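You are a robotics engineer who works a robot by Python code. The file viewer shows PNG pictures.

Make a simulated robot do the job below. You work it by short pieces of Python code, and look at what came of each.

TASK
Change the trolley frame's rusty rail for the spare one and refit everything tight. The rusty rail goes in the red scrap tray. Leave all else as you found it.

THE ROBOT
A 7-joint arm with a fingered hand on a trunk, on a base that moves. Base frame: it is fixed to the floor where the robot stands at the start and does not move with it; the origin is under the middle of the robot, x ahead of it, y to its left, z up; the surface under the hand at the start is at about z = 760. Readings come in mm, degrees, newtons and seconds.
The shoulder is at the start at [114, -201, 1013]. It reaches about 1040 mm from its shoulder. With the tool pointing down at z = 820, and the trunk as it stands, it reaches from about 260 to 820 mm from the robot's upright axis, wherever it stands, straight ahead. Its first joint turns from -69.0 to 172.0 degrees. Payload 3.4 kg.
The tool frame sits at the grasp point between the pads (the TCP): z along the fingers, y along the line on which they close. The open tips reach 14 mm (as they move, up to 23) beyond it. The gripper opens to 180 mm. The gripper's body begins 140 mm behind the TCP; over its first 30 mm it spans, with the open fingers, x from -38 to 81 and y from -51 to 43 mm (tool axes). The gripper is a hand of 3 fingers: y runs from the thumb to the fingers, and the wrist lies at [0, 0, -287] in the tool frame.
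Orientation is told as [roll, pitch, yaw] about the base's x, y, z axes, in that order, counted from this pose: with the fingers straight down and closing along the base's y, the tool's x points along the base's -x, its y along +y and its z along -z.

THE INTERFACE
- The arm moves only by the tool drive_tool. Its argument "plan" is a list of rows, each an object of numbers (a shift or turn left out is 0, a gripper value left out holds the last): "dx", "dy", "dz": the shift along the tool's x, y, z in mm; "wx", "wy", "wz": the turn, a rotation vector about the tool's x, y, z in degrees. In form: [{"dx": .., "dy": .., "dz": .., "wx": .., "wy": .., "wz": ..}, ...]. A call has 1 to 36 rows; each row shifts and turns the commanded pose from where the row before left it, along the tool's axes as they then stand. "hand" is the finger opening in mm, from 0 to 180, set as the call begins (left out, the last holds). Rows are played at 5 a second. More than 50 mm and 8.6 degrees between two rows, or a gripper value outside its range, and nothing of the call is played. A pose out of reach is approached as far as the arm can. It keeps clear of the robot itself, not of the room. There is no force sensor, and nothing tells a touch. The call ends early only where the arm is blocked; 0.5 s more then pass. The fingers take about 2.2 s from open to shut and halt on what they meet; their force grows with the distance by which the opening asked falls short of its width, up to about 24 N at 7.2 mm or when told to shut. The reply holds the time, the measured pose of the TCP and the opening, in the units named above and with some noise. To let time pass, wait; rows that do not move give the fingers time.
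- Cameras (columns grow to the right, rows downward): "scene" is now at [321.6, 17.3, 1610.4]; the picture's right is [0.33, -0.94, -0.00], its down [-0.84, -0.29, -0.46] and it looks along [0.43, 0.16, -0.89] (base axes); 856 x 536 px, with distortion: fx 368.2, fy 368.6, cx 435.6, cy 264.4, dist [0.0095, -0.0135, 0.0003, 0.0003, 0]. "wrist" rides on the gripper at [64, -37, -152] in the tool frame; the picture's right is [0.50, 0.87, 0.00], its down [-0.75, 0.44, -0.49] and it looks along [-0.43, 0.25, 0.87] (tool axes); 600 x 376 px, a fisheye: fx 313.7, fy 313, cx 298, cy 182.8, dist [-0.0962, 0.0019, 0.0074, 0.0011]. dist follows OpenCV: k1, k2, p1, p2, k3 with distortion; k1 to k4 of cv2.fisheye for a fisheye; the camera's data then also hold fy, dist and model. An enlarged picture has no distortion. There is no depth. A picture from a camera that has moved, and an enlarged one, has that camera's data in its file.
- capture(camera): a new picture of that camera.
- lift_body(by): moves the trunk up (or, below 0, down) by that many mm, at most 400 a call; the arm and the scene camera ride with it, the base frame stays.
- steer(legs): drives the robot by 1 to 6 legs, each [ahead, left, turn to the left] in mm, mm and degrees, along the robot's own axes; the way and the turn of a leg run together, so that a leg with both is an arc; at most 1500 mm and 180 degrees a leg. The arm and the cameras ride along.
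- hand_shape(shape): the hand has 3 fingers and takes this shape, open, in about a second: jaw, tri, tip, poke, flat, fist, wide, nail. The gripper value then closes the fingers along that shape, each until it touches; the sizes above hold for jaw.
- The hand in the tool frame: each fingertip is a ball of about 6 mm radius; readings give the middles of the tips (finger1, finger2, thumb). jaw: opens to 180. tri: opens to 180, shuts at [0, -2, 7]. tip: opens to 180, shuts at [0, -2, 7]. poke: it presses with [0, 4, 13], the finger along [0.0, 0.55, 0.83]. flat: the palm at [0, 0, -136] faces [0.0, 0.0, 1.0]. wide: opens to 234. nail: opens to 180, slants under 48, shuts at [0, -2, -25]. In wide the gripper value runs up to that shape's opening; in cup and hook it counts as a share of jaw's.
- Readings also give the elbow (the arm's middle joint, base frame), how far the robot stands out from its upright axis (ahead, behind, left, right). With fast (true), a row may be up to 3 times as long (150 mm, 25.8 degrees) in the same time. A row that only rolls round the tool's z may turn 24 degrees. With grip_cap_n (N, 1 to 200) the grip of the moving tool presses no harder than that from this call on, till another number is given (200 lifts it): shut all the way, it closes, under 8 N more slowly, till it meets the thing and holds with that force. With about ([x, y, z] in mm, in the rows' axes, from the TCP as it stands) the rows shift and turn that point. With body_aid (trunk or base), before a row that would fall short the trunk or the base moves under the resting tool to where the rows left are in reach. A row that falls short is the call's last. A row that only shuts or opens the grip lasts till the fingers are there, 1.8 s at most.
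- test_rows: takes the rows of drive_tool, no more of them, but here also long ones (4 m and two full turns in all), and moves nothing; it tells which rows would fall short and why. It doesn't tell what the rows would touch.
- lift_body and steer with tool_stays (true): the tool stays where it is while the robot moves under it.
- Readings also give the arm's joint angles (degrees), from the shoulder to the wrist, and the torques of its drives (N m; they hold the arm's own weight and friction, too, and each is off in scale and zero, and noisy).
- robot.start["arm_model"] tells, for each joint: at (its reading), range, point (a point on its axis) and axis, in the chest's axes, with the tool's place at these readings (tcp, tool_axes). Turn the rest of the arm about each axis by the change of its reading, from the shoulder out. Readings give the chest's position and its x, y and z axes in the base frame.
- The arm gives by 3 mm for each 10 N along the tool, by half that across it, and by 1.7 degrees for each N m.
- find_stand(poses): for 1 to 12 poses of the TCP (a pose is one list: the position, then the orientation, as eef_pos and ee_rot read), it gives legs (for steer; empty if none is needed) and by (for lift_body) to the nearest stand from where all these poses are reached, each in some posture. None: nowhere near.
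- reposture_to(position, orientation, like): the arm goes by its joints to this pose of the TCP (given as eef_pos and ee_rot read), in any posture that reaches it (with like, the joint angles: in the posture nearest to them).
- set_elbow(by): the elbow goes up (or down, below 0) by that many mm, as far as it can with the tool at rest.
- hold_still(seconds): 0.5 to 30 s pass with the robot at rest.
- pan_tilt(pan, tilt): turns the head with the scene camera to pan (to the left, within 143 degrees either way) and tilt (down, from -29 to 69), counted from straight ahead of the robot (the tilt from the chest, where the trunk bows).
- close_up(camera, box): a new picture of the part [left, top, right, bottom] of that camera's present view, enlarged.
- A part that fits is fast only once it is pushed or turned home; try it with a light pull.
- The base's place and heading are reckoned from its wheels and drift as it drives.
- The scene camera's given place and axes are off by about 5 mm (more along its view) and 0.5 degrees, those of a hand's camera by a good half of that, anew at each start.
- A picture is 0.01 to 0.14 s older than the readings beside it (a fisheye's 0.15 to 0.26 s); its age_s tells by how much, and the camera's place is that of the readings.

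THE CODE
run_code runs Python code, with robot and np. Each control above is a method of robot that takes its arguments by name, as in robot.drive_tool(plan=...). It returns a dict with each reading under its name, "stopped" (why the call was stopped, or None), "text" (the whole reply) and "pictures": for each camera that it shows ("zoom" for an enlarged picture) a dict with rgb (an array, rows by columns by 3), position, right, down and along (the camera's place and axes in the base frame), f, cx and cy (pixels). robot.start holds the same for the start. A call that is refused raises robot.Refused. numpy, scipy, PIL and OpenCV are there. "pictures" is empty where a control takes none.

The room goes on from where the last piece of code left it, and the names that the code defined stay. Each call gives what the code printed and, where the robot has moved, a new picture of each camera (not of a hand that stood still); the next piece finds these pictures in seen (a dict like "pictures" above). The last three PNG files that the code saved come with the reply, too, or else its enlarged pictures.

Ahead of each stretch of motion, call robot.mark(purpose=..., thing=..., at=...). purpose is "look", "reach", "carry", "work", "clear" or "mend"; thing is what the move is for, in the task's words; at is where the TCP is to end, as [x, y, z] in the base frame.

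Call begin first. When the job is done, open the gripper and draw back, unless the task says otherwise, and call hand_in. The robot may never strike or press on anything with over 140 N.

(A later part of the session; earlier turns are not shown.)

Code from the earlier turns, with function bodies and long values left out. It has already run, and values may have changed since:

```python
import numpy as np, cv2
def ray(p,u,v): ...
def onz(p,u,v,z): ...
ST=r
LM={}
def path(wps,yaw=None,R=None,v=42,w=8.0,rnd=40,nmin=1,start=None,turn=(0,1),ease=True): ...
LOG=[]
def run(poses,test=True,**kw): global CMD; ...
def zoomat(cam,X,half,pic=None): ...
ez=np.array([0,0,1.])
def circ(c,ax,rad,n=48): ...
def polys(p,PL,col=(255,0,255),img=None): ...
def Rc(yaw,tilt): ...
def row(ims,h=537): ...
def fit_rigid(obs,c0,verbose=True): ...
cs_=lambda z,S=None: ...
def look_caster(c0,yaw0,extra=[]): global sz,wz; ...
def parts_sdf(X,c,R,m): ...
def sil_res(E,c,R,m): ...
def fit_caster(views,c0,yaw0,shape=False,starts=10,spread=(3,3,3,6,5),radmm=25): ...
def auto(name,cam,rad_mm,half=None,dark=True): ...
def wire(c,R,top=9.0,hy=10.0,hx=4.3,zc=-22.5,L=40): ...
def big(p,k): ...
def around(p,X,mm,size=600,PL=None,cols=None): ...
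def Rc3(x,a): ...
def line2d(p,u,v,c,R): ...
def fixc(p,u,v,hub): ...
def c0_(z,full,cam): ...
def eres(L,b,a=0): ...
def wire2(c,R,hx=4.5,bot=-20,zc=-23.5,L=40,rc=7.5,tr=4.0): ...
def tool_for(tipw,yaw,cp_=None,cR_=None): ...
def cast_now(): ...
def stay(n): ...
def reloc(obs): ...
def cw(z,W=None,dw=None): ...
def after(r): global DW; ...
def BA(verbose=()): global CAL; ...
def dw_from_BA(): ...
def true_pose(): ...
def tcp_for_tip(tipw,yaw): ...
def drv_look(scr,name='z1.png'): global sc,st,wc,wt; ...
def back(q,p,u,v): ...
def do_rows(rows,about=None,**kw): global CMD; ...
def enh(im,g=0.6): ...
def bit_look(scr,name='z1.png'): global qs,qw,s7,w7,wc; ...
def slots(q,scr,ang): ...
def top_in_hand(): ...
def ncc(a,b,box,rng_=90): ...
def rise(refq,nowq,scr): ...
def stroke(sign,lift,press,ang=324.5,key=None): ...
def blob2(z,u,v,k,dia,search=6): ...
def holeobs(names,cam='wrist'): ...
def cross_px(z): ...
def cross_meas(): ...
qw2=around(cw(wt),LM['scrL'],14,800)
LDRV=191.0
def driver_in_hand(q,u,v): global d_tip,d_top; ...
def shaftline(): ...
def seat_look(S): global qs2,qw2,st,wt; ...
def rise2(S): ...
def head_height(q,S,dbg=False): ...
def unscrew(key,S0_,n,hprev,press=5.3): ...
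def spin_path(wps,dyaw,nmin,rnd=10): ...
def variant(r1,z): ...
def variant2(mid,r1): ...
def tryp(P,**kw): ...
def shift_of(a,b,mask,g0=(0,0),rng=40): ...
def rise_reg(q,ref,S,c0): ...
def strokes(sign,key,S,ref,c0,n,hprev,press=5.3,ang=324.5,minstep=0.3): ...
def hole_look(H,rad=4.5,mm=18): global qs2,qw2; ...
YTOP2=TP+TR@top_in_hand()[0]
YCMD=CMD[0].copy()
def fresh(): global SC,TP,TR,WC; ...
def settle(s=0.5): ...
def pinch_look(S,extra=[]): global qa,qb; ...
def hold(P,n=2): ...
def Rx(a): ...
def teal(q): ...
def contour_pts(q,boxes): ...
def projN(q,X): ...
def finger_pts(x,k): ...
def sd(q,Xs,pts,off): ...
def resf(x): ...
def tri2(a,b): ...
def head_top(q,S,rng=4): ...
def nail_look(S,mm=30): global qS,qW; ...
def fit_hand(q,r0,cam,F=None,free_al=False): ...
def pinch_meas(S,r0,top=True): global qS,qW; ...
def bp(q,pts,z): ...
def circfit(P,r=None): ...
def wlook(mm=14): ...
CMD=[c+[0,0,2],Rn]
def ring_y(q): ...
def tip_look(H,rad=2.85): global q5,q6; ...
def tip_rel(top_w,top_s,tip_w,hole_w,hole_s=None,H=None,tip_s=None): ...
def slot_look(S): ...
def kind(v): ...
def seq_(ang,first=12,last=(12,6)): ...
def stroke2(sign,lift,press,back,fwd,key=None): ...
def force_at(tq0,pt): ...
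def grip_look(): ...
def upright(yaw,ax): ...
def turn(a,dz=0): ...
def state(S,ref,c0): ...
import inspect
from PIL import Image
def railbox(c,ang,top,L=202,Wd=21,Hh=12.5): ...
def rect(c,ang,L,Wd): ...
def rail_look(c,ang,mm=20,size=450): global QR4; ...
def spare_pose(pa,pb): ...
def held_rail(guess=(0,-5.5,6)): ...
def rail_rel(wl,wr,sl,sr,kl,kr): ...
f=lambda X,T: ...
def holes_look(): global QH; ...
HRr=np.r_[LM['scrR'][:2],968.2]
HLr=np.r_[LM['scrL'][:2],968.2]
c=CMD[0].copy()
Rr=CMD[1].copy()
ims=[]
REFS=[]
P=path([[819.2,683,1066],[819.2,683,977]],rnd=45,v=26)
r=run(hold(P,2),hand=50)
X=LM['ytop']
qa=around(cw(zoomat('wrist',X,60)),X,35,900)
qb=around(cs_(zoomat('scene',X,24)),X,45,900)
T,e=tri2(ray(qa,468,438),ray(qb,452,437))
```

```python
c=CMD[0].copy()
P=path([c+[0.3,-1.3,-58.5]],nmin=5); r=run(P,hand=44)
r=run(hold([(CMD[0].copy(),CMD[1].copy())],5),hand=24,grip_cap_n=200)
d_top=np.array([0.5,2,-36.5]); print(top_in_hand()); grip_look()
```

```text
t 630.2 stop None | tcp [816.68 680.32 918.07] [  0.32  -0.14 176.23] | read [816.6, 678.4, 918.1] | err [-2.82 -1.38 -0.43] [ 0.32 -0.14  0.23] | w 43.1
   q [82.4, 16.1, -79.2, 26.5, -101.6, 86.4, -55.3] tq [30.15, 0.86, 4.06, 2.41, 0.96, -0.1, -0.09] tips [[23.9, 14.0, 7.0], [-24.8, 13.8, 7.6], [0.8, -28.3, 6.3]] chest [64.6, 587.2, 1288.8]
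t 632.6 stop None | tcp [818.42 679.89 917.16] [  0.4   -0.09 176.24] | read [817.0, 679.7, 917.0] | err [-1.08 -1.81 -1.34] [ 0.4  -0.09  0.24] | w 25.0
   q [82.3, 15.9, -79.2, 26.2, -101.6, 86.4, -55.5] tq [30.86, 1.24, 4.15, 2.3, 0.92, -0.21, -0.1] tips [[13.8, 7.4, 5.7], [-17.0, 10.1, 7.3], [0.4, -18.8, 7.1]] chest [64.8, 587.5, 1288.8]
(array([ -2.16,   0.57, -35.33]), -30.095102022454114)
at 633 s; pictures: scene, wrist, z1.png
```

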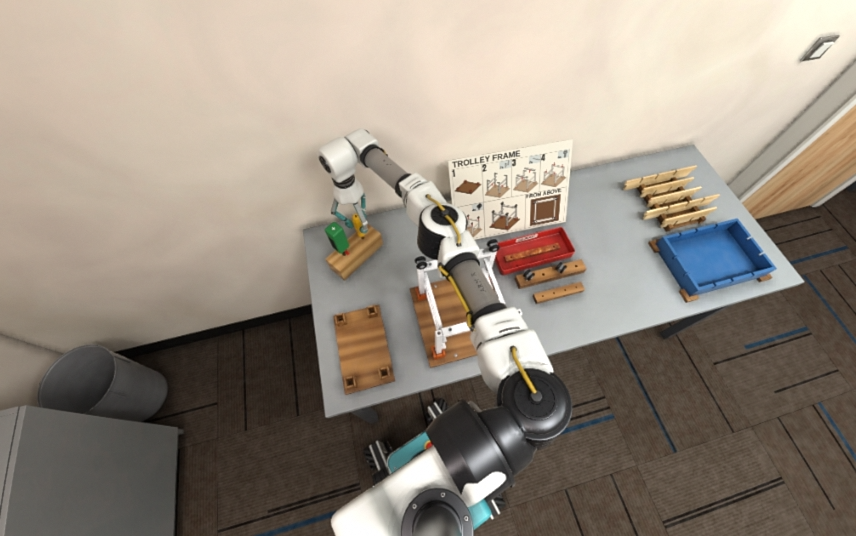

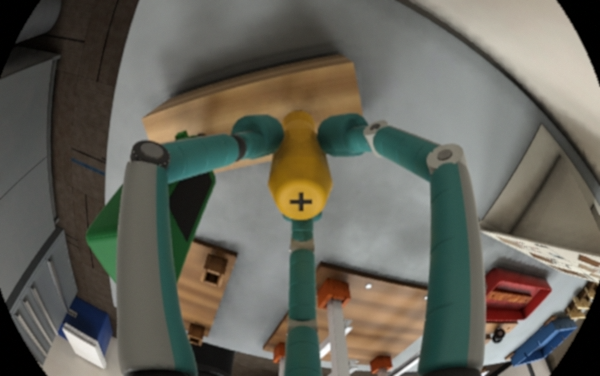

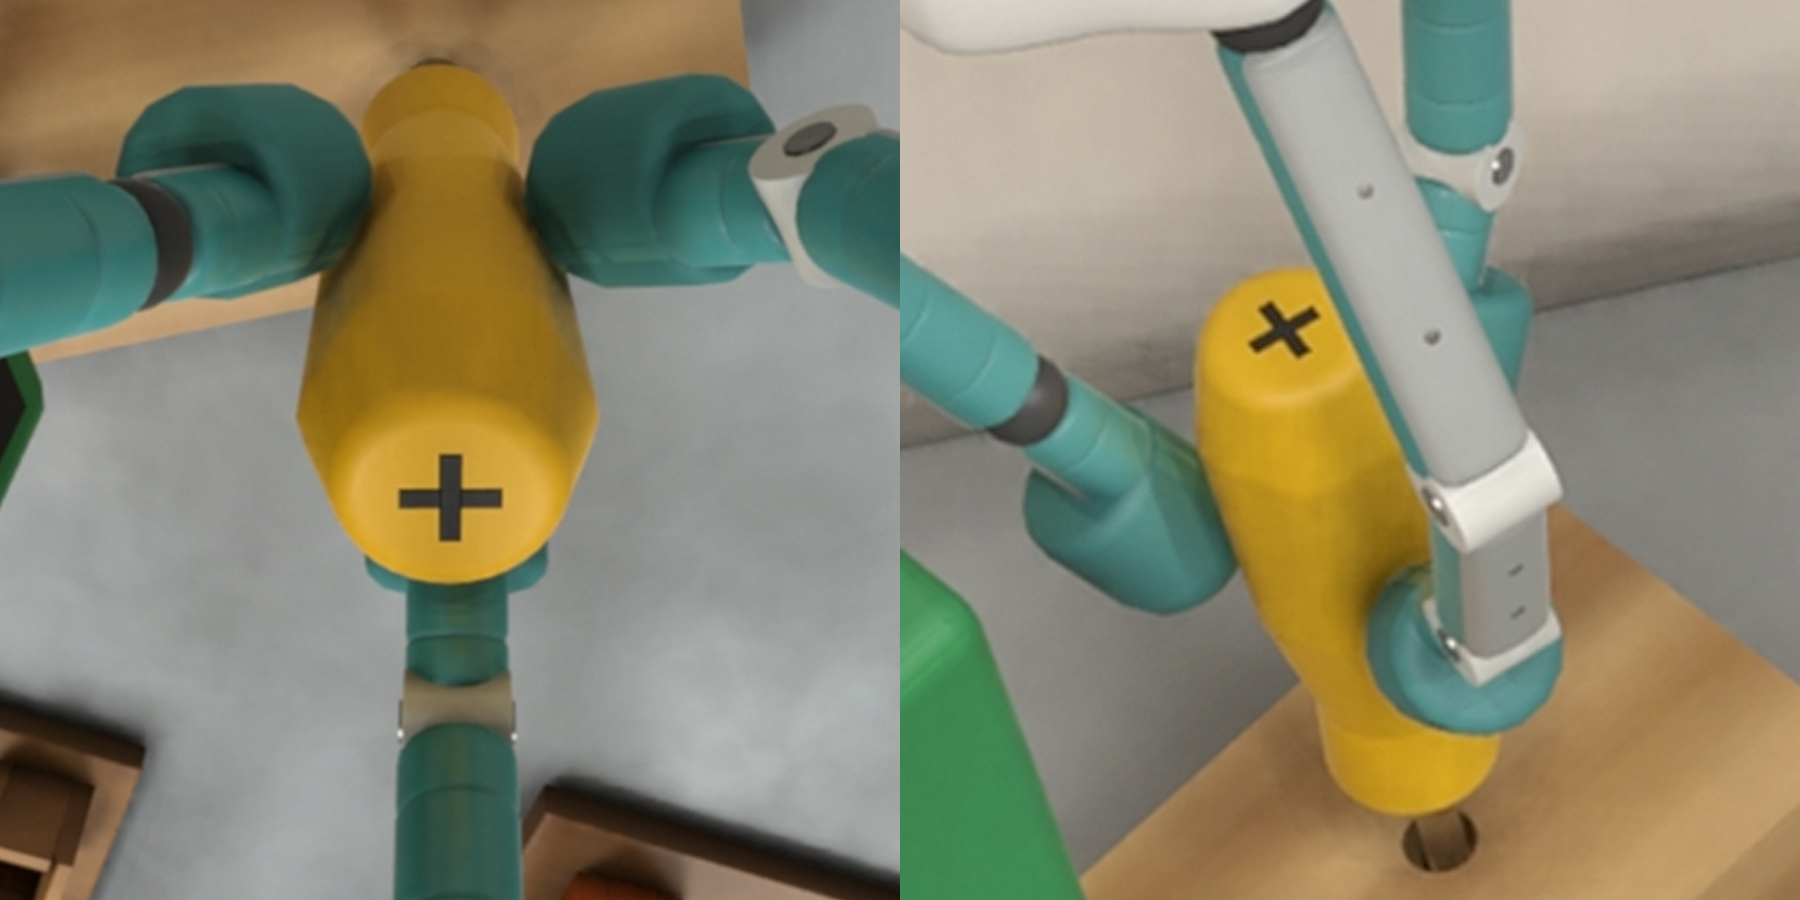

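```python
robot.mark(purpose='carry',thing='yellow screwdriver',at=[400,471.5,1123])
p=CMD[0].copy()
P=path([p+[0,0,95],[790,648,1112],[690,528,1178],[605,425,1180],[440,462,1178],[400,471.5,1172],[400,471.5,1138]],yaw=336,rnd=[20,40,40,40,20,14],v=42,turn=(.13,.95),w=8.4)
print(len(P)); r=run(hold(P,2))
SL=np.array([398.3,471.4,976.3]); SR=np.array([410.1,311.7,976.0])
d_top,ang=top_in_hand(); print(d_top,ang); d_tip=np.array([0,0,155.6]); seat_look(SL)
```

```text
26
t 639.6 stop None | tcp [ 398.92  472.8  1138.24] [ -0.32   0.23 -24.15] | read [397.2, 472.2, 1138.9] | err [-1.08  1.3   0.24] [-0.32  0.23 -0.15] | w 25.7
   q [106.1, 70.6, -80.4, 134.2, -69.2, 103.7, -158.6] tq [12.78, -3.22, 5.75, -2.57, 0.89, -0.18, -0.04] tips [[13.8, 7.4, 5.7], [-16.6, 8.7, 7.5], [0.4, -18.8, 7.1]] chest [62.8, 585.6, 1289.0]
[ -1.59   0.36 -35.51] -29.516471700920786
at 640 s; pictures: scene, wrist, z1.png
```

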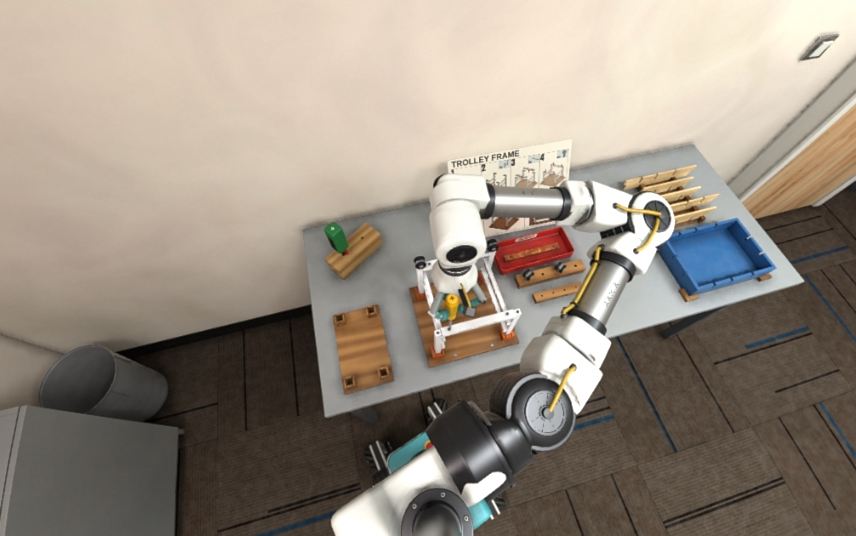

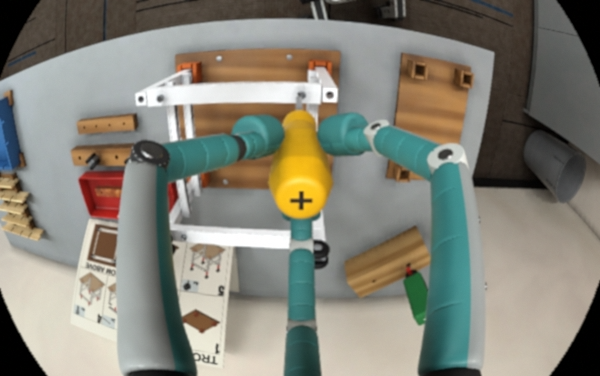

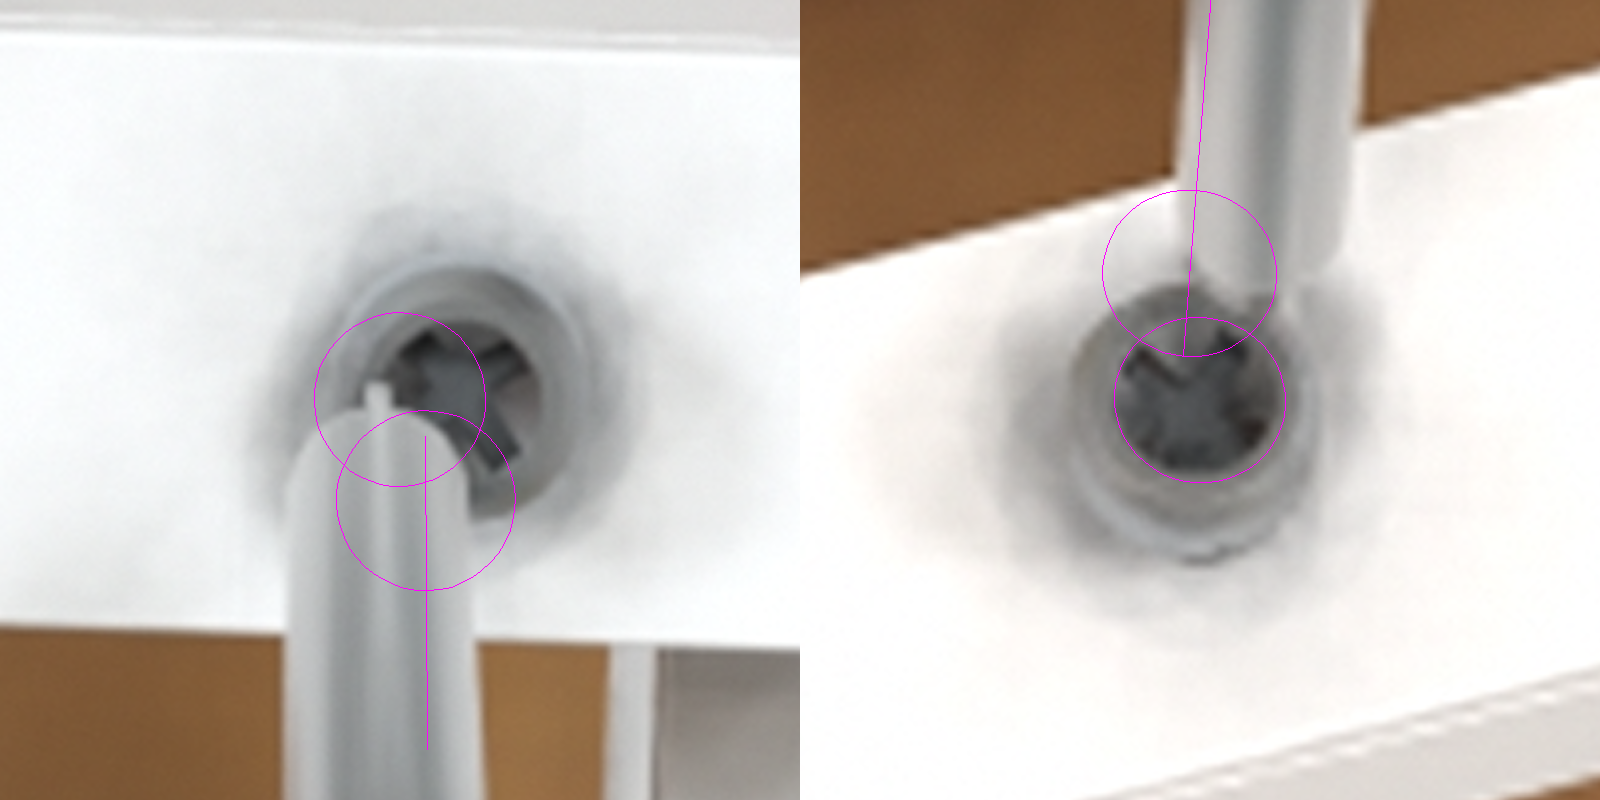

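```python
def bit_rel(S,sw,ew,ss=None,es=None):
    tipw=driver_in_hand(qw2,*ew); s=onz(qw2,*sw,S[2]); out=tipw-s; print('wrist: tip-screw',out,'screw-S',s-S)
    if ss is not None:
        zE=tipw[2]+LDRV-182.4; e=onz(qs2,*es,zE); s2=onz(qs2,*ss,S[2]); ax=TR@(d_tip-d_top)/LDRV
        print('scene: tip-screw',e+ax*(LDRV-182.4)-s2,'screw-S',s2-S)
        a=tri2(ray(qw2,*sw),ray(qs2,*ss)); b=tri2(ray(qw2,*ew),ray(qs2,*es)); print('tri',b[0]+ax*(LDRV-182.4)-a[0])
    return out
d=bit_rel(SL,(462,399),(378,496),(398,394),(461,215)); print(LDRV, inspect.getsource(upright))
```

```text
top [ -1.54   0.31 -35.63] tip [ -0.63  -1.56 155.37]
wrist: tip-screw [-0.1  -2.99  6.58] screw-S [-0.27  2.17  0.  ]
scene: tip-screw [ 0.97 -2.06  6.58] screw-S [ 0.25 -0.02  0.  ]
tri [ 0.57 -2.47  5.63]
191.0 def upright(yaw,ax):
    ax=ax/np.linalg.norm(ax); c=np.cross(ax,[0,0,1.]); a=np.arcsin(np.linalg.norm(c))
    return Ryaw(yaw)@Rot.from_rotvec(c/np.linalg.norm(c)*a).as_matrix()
at 640 s; pictures: 2024_zoom.png
```

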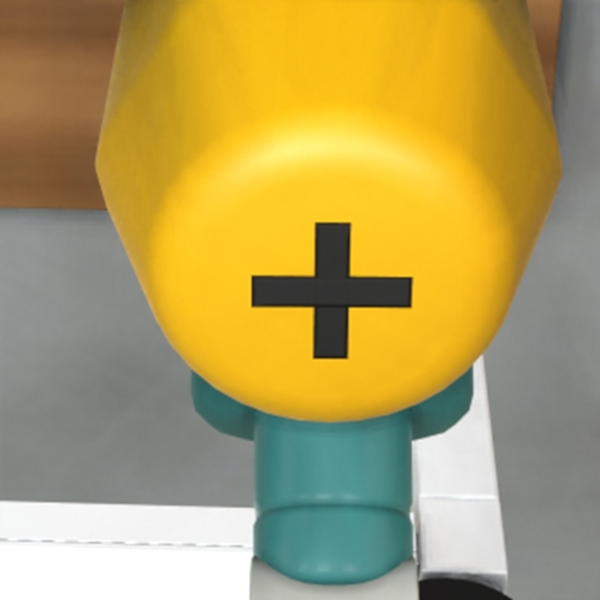

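```python
c=CMD[0].copy()
P=path([c+[-0.5,2.5,-2],c+[-0.5,2.5,-4]],nmin=3,rnd=1); r=run(hold(P,2)); TQ0=np.array(ST['joint torques']); seat_look(SL)
```

```text
t 640.7 stop None | tcp [ 397.83  473.06 1132.9 ] [ -0.26   0.21 -24.2 ] | read [396.9, 474.2, 1134.1] | err [-1.67 -0.94 -1.1 ] [-0.26  0.21 -0.2 ] | w 25.8
   q [105.5, 70.3, -80.6, 134.5, -69.8, 103.1, -158.1] tq [13.03, -2.89, 5.81, -2.42, 0.93, -0.17, -0.15] tips [[13.8, 7.4, 5.7], [-16.6, 8.7, 7.5], [0.4, -18.8, 7.1]] chest [62.8, 585.5, 1289.0]
at 641 s; pictures: scene, wrist, z1.png
```

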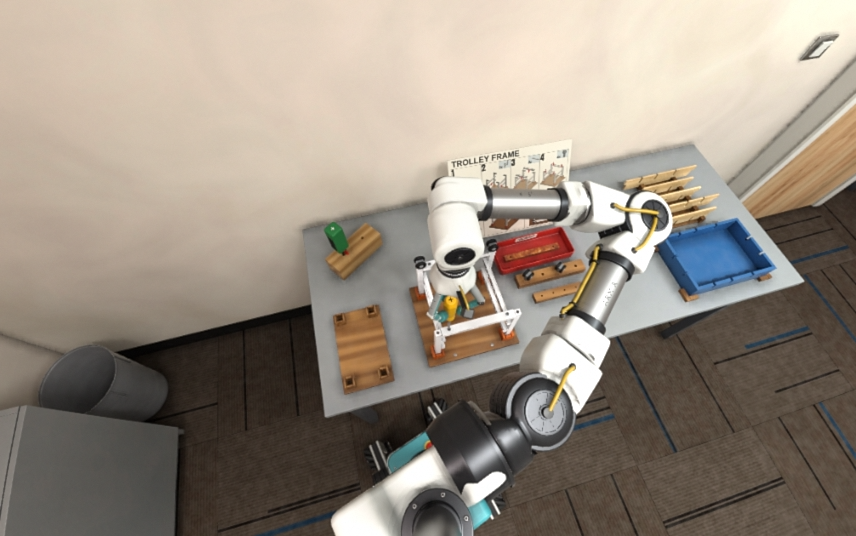

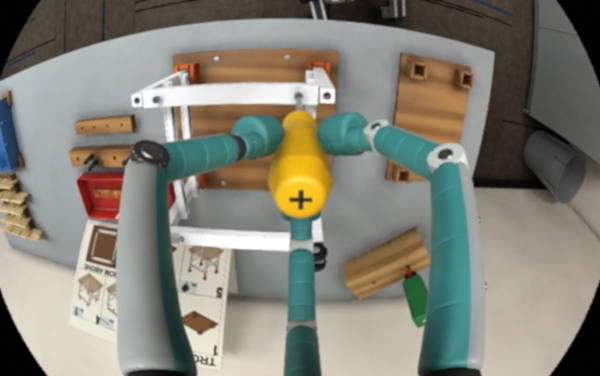

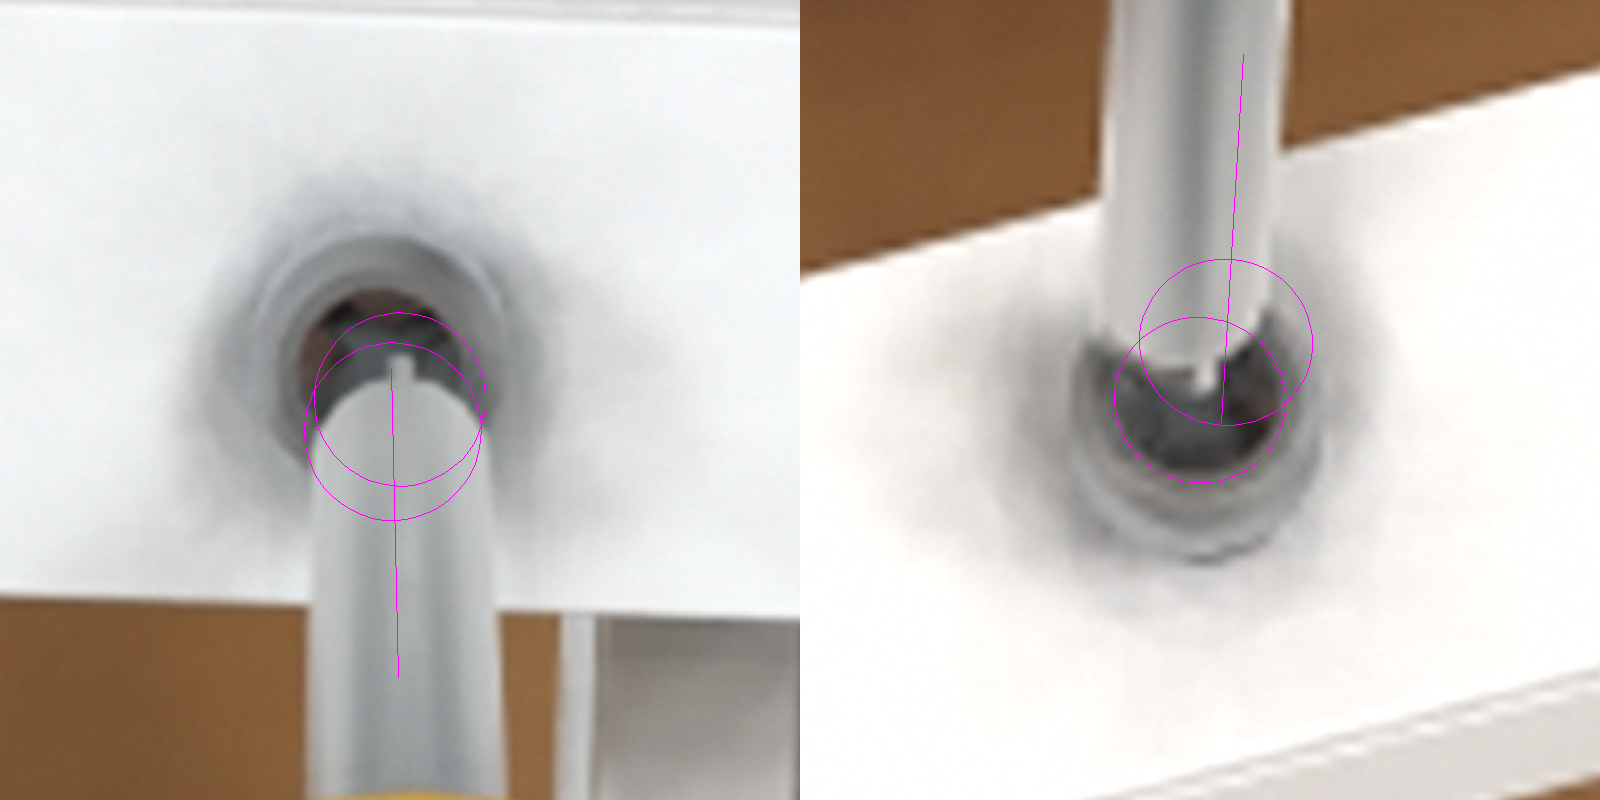

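```python
d=bit_rel(SL,(378,367),(400,465),(398,394),(386,283))
```

```text
top [ -0.93  -0.21 -36.  ] tip [ -1.46  -0.79 155.  ]
wrist: tip-screw [0.79 0.82 1.6 ] screw-S [-1.05 -0.89  0.  ]
scene: tip-screw [0.75 0.53 1.6 ] screw-S [ 0.16 -0.01  0.  ]
tri [0.46 0.72 2.73]
at 641 s; pictures: 2032_zoom.png
```

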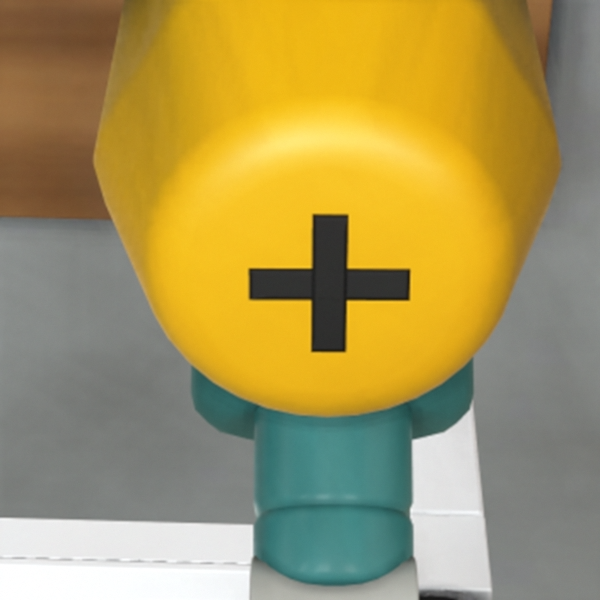

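```python
robot.mark(purpose='work',thing='left rail screw',at=[float(x) for x in CMD[0]+[-0.6,-0.7,-10.7]])
c=CMD[0].copy()
P=path([c+[-0.6,-0.7,-1],c+[-0.6,-0.7,-10.7]],nmin=6,rnd=.5); r=run(hold(P,2))
print('F',force_at(TQ0,SL),top_in_hand()); seat_look(SL); slot_look(SL); ZL0=CMD[0][2]
```

```text
t 642.4 stop None | tcp [ 398.54  474.32 1126.48] [ -0.11   0.23 -24.14] | read [396.9, 473.0, 1127.3] | err [-0.36  1.02  3.18] [-0.11  0.23 -0.14] | w 25.9
   q [104.6, 70.8, -80.8, 135.0, -70.8, 102.5, -158.4] tq [10.22, -2.02, 3.61, -1.15, 0.22, -0.1, -0.12] tips [[13.8, 7.4, 5.7], [-16.3, 10.3, 7.3], [0.4, -18.8, 7.1]] chest [62.0, 584.8, 1287.8]
F (array([ 0.14, -0.27, -9.99]), array([0.07])) (array([ -0.52,   0.33, -37.73]), -30.890286021207544)
at 642 s; pictures: scene, wrist, z1.png, z2.png
```

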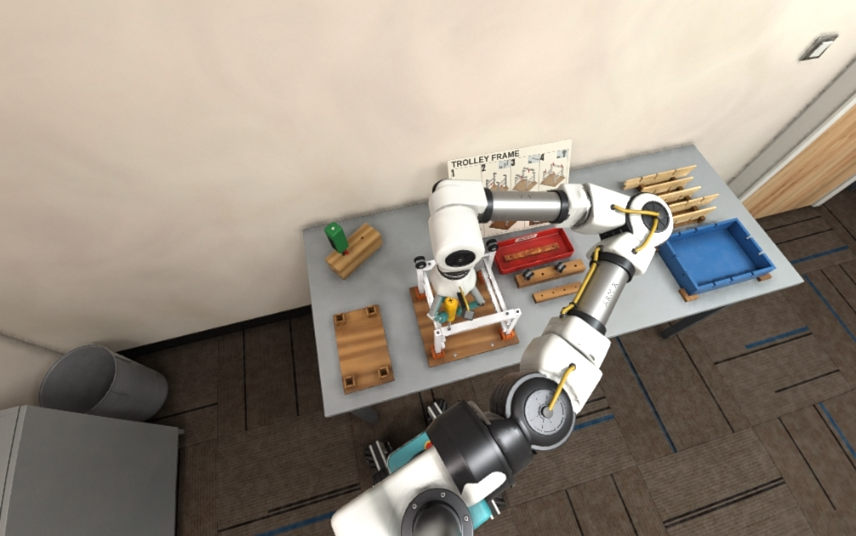

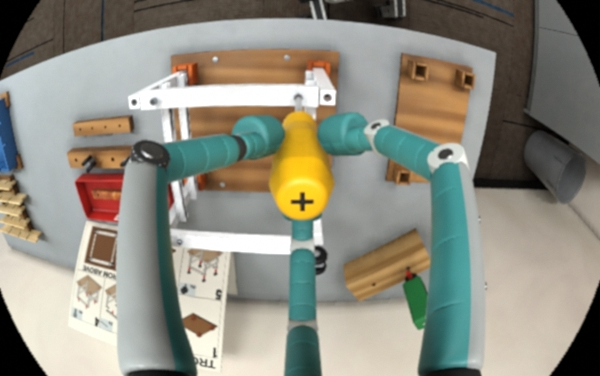

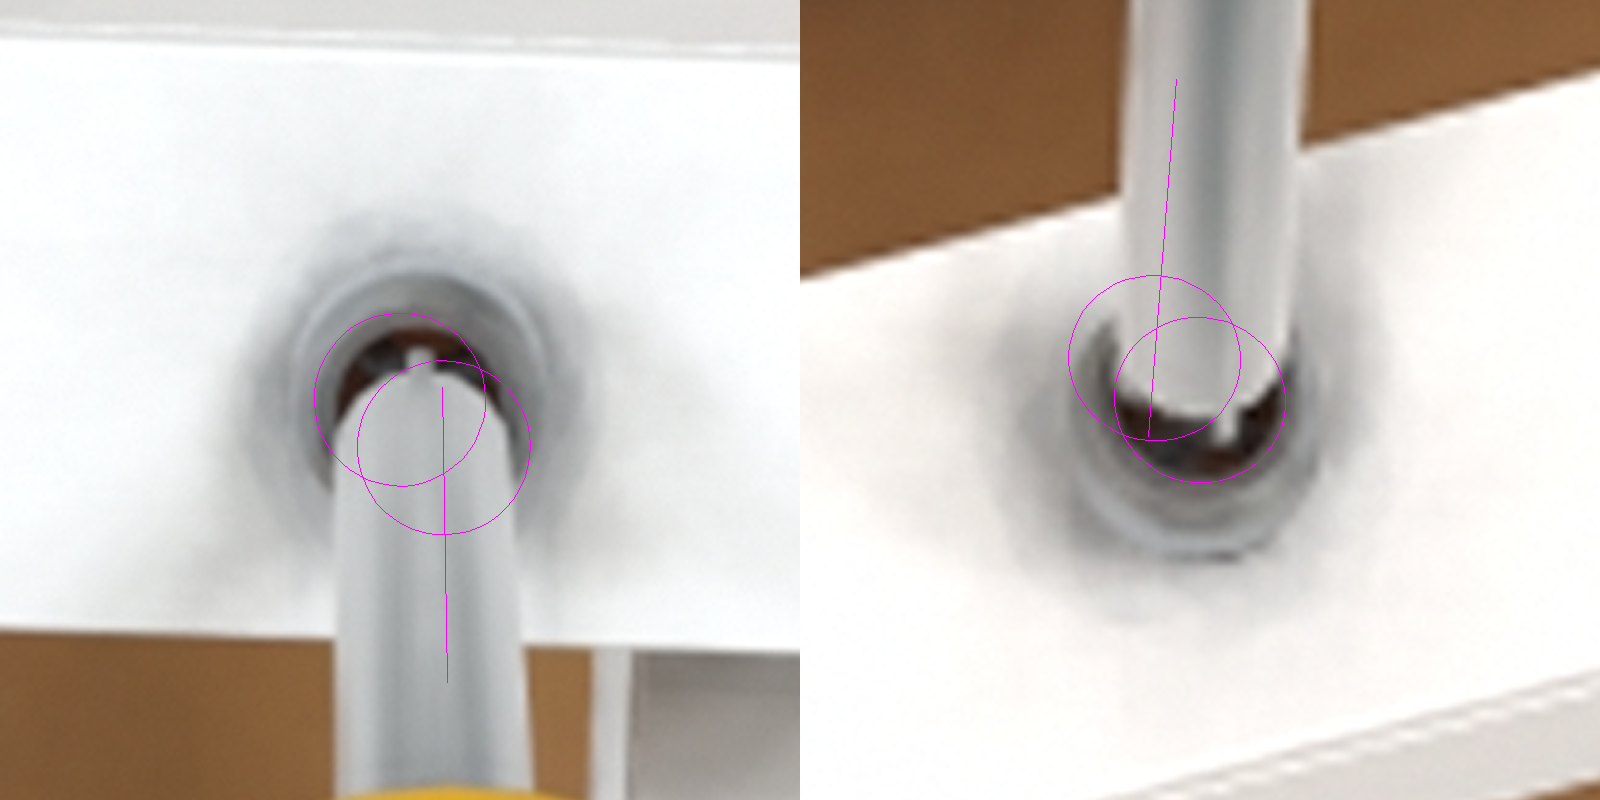

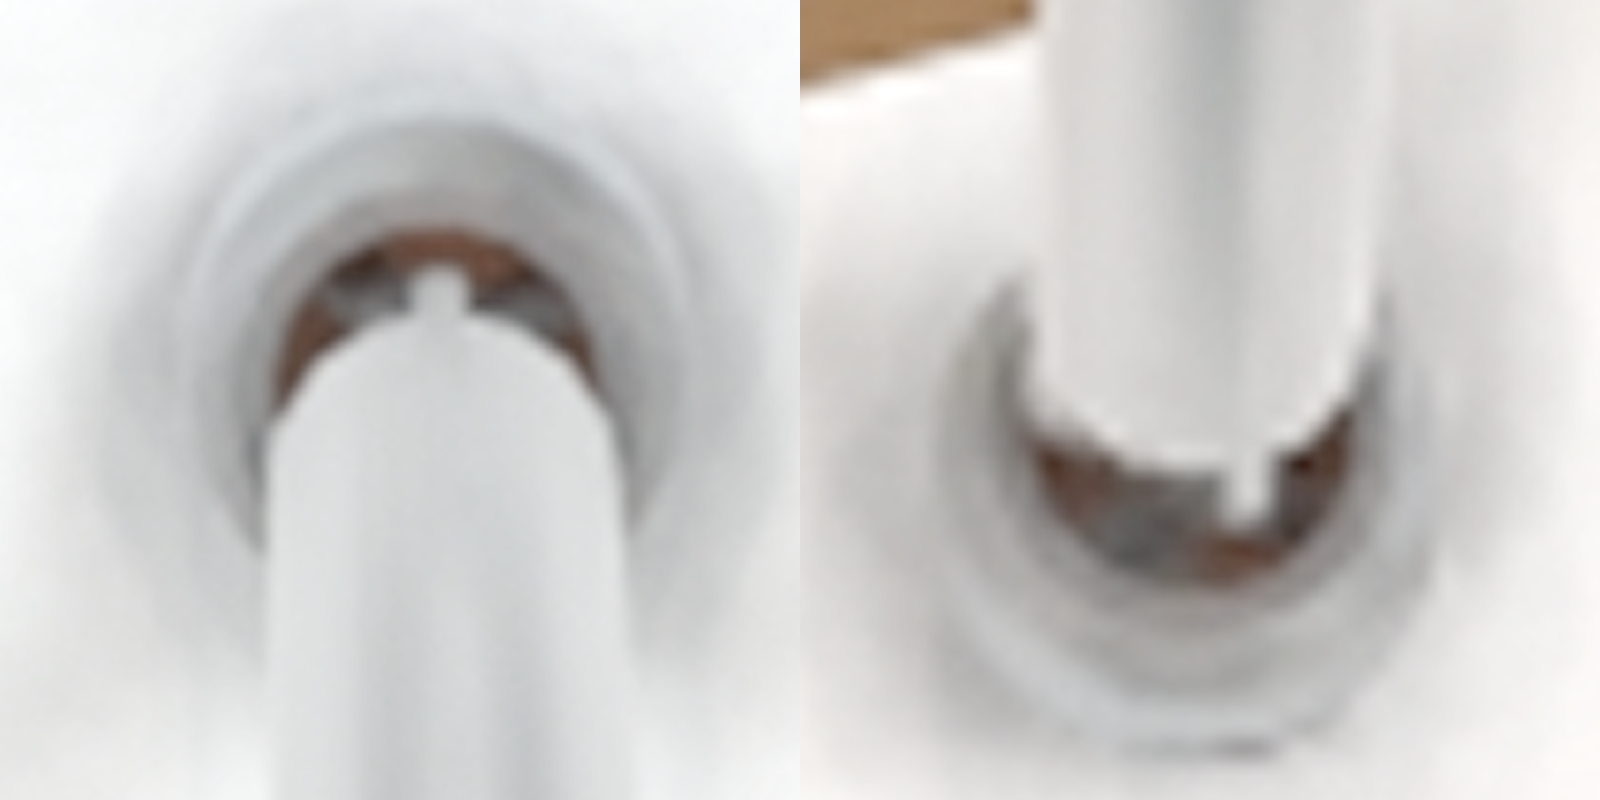

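```python
AB=[-1.2,-0.6,0]; TL=0
rows=[dict(dz=1.0),dict(dz=0.9,wz=6)]+[dict(wz=w) for w in seq_(314,14,(14,7))]+[dict(wz=0)]
r=do_rows(rows,about=AB); after(r); TL+=320
print('F',force_at(TQ0,SL),top_in_hand(),CMD[0]); seat_look(SL); slot_look(SL)
```

```text
t 646.4 stop None | tcp [ 398.53  473.43 1126.02] [-0.23 -0.15 16.04] | read [395.5, 472.8, 1125.3] | err [0.1  0.92 4.62] [-0.23 -0.15  0.04] | w 27.5
   q [118.4, 71.6, -96.8, 135.6, -70.4, 97.5, 159.6] tq [9.75, -4.9, 3.58, -0.47, 0.21, -0.23, -0.06] tips [[13.8, 7.4, 5.5], [-16.0, 8.7, 6.2], [-0.1, -16.0, 6.2]] chest [59.8, 585.5, 1293.0]
F (array([ -0.05,   0.11, -11.38]), array([0.63])) (array([ -2.1 ,   0.84, -37.88]), -30.42016108929926) [ 398.43  472.51 1121.4 ]
at 646 s; pictures: scene, wrist, z1.png, z2.png
```

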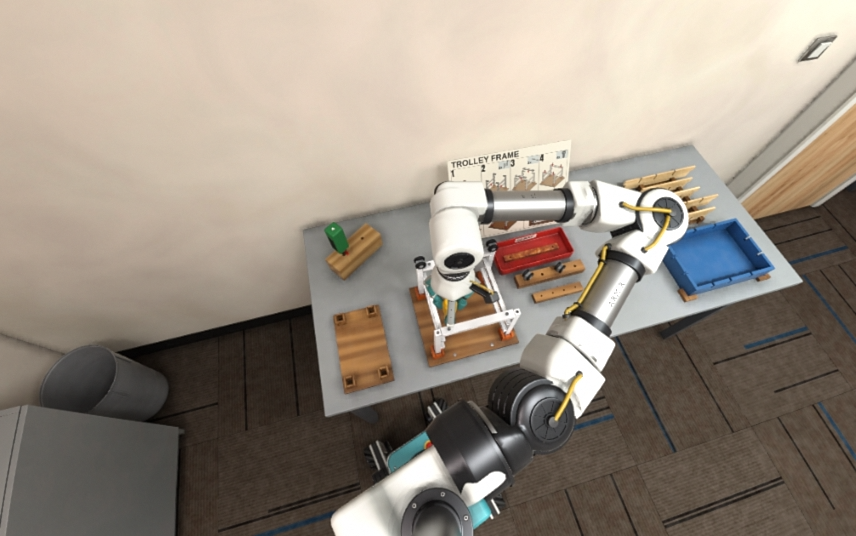

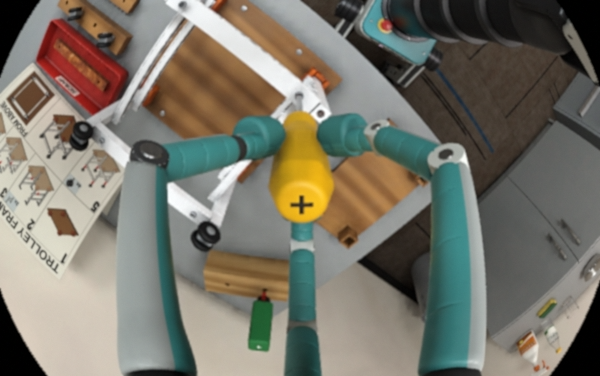

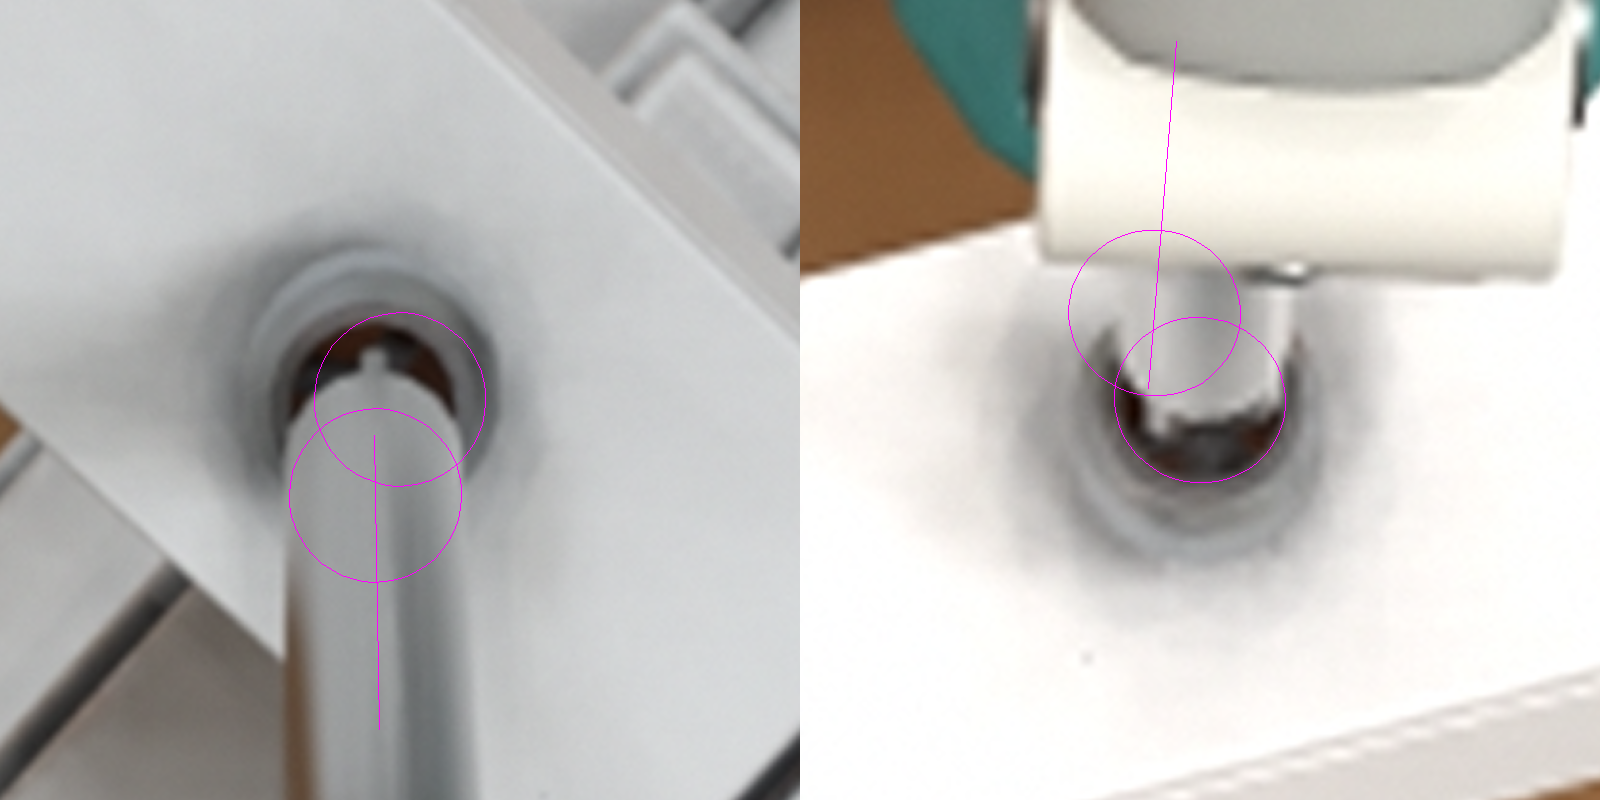

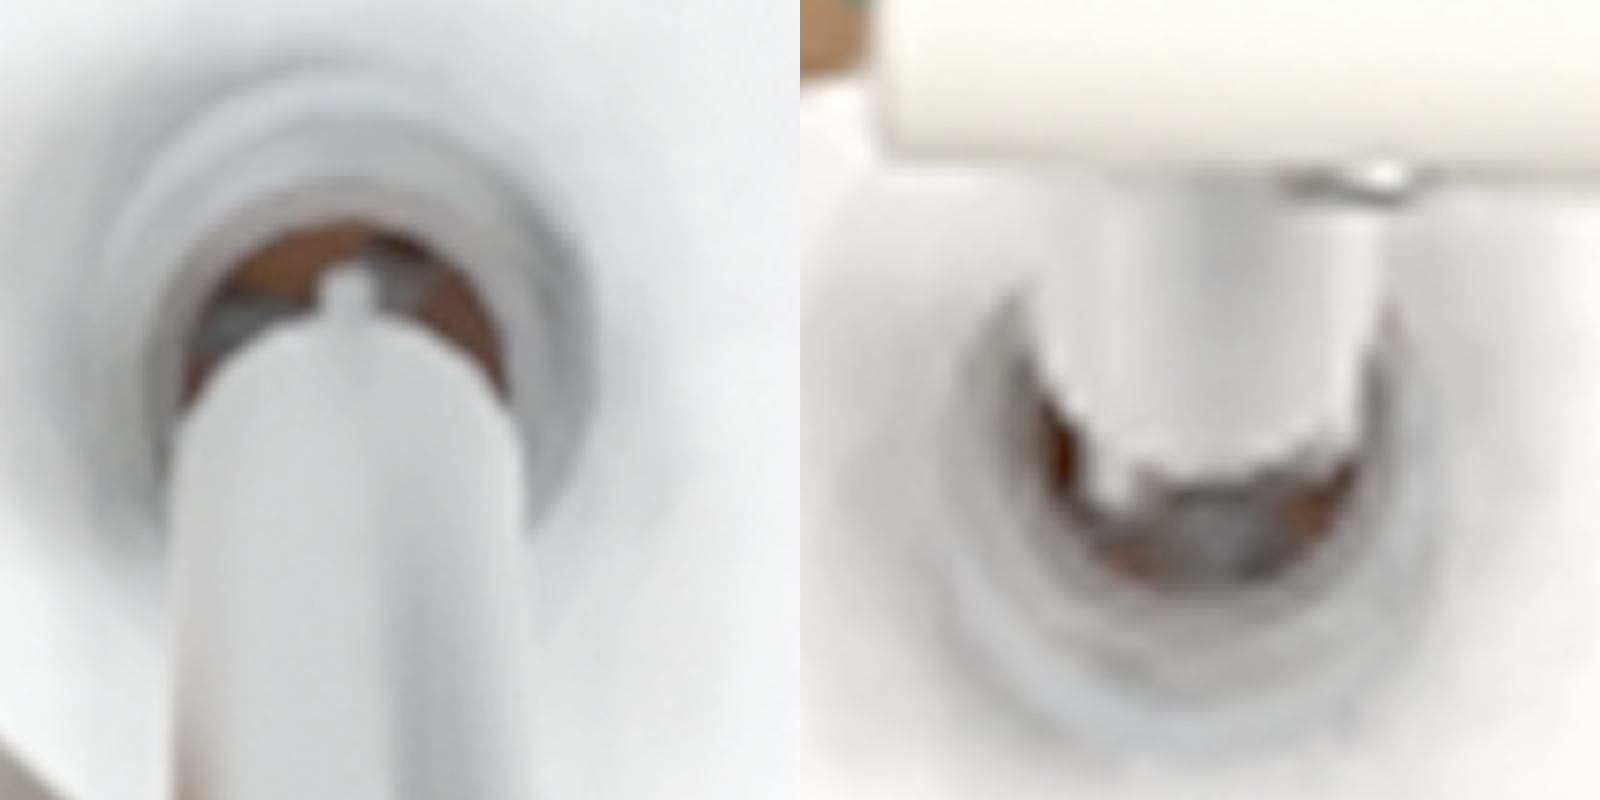

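```python
def cw_stroke(S,lift=7.5,press=8.2,back=320,fwd=320):
    rows=[dict(dz=-lift*.6),dict(dz=-lift*.4)]+[dict(wz=-w) for w in seq_(back,10,(14,7))]+[dict(dz=press*.6),dict(dz=press*.4)]
    r=do_rows(rows,about=AB); after(r); f1=force_at(TQ0,S)[0]; slot_look(S); a=Image.open('z2.png').resize((800,400))
    rows=[dict(wz=w) for w in seq_(fwd,7,(14,7))]+[dict(wz=0)]
    r=do_rows(rows,about=AB); after(r); slot_look(S); b=Image.open('z2.png').resize((800,400))
    print('F',f1,force_at(TQ0,S)[0],top_in_hand(),CMD[0],'tq7',ST['joint torques'][6])
    return np.hstack([np.array(a),np.array(b)])
im=cw_stroke(SL); TL+=320; Image.fromarray(im).save('z2.png'); seat_look(SL)
```

```text
t 651.0 stop None | tcp [ 396.35  474.95 1124.12] [ -0.12   0.09 -24.06] | read [395.9, 473.8, 1124.6] | err [-2.55  1.65  3.42] [-0.12  0.09 -0.06] | w 25.9
   q [101.5, 70.7, -78.0, 135.3, -71.6, 103.0, -158.0] tq [9.92, -1.39, 3.25, -1.05, 0.03, -0.09, -0.13] tips [[14.8, 8.0, 6.3], [-15.8, 10.2, 5.6], [0.0, -17.5, 7.5]] chest [60.6, 584.7, 1290.1]
t 654.8 stop None | tcp [ 396.07  473.06 1124.1 ] [-0.26  0.11 16.29] | read [395.5, 474.0, 1124.8] | err [-2.36  0.55  3.4 ] [-0.26  0.11  0.29] | w 26.4
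   q [117.8, 71.5, -96.4, 135.7, -70.4, 97.7, 159.4] tq [10.48, -5.65, 3.7, -1.61, 0.34, -0.16, -0.06] tips [[14.8, 8.0, 6.3], [-15.8, 10.2, 5.6], [0.0, -17.5, 7.5]] chest [60.9, 584.4, 1292.7]
F [  0.42  -0.34 -11.65] [ 0.11 -0.06 -8.74] (array([ -0.95,   0.81, -39.58]), -30.80629358261335) [ 398.43  472.51 1120.7 ] tq7 -0.06
at 655 s; pictures: scene, wrist, z2.png, z1.png
```

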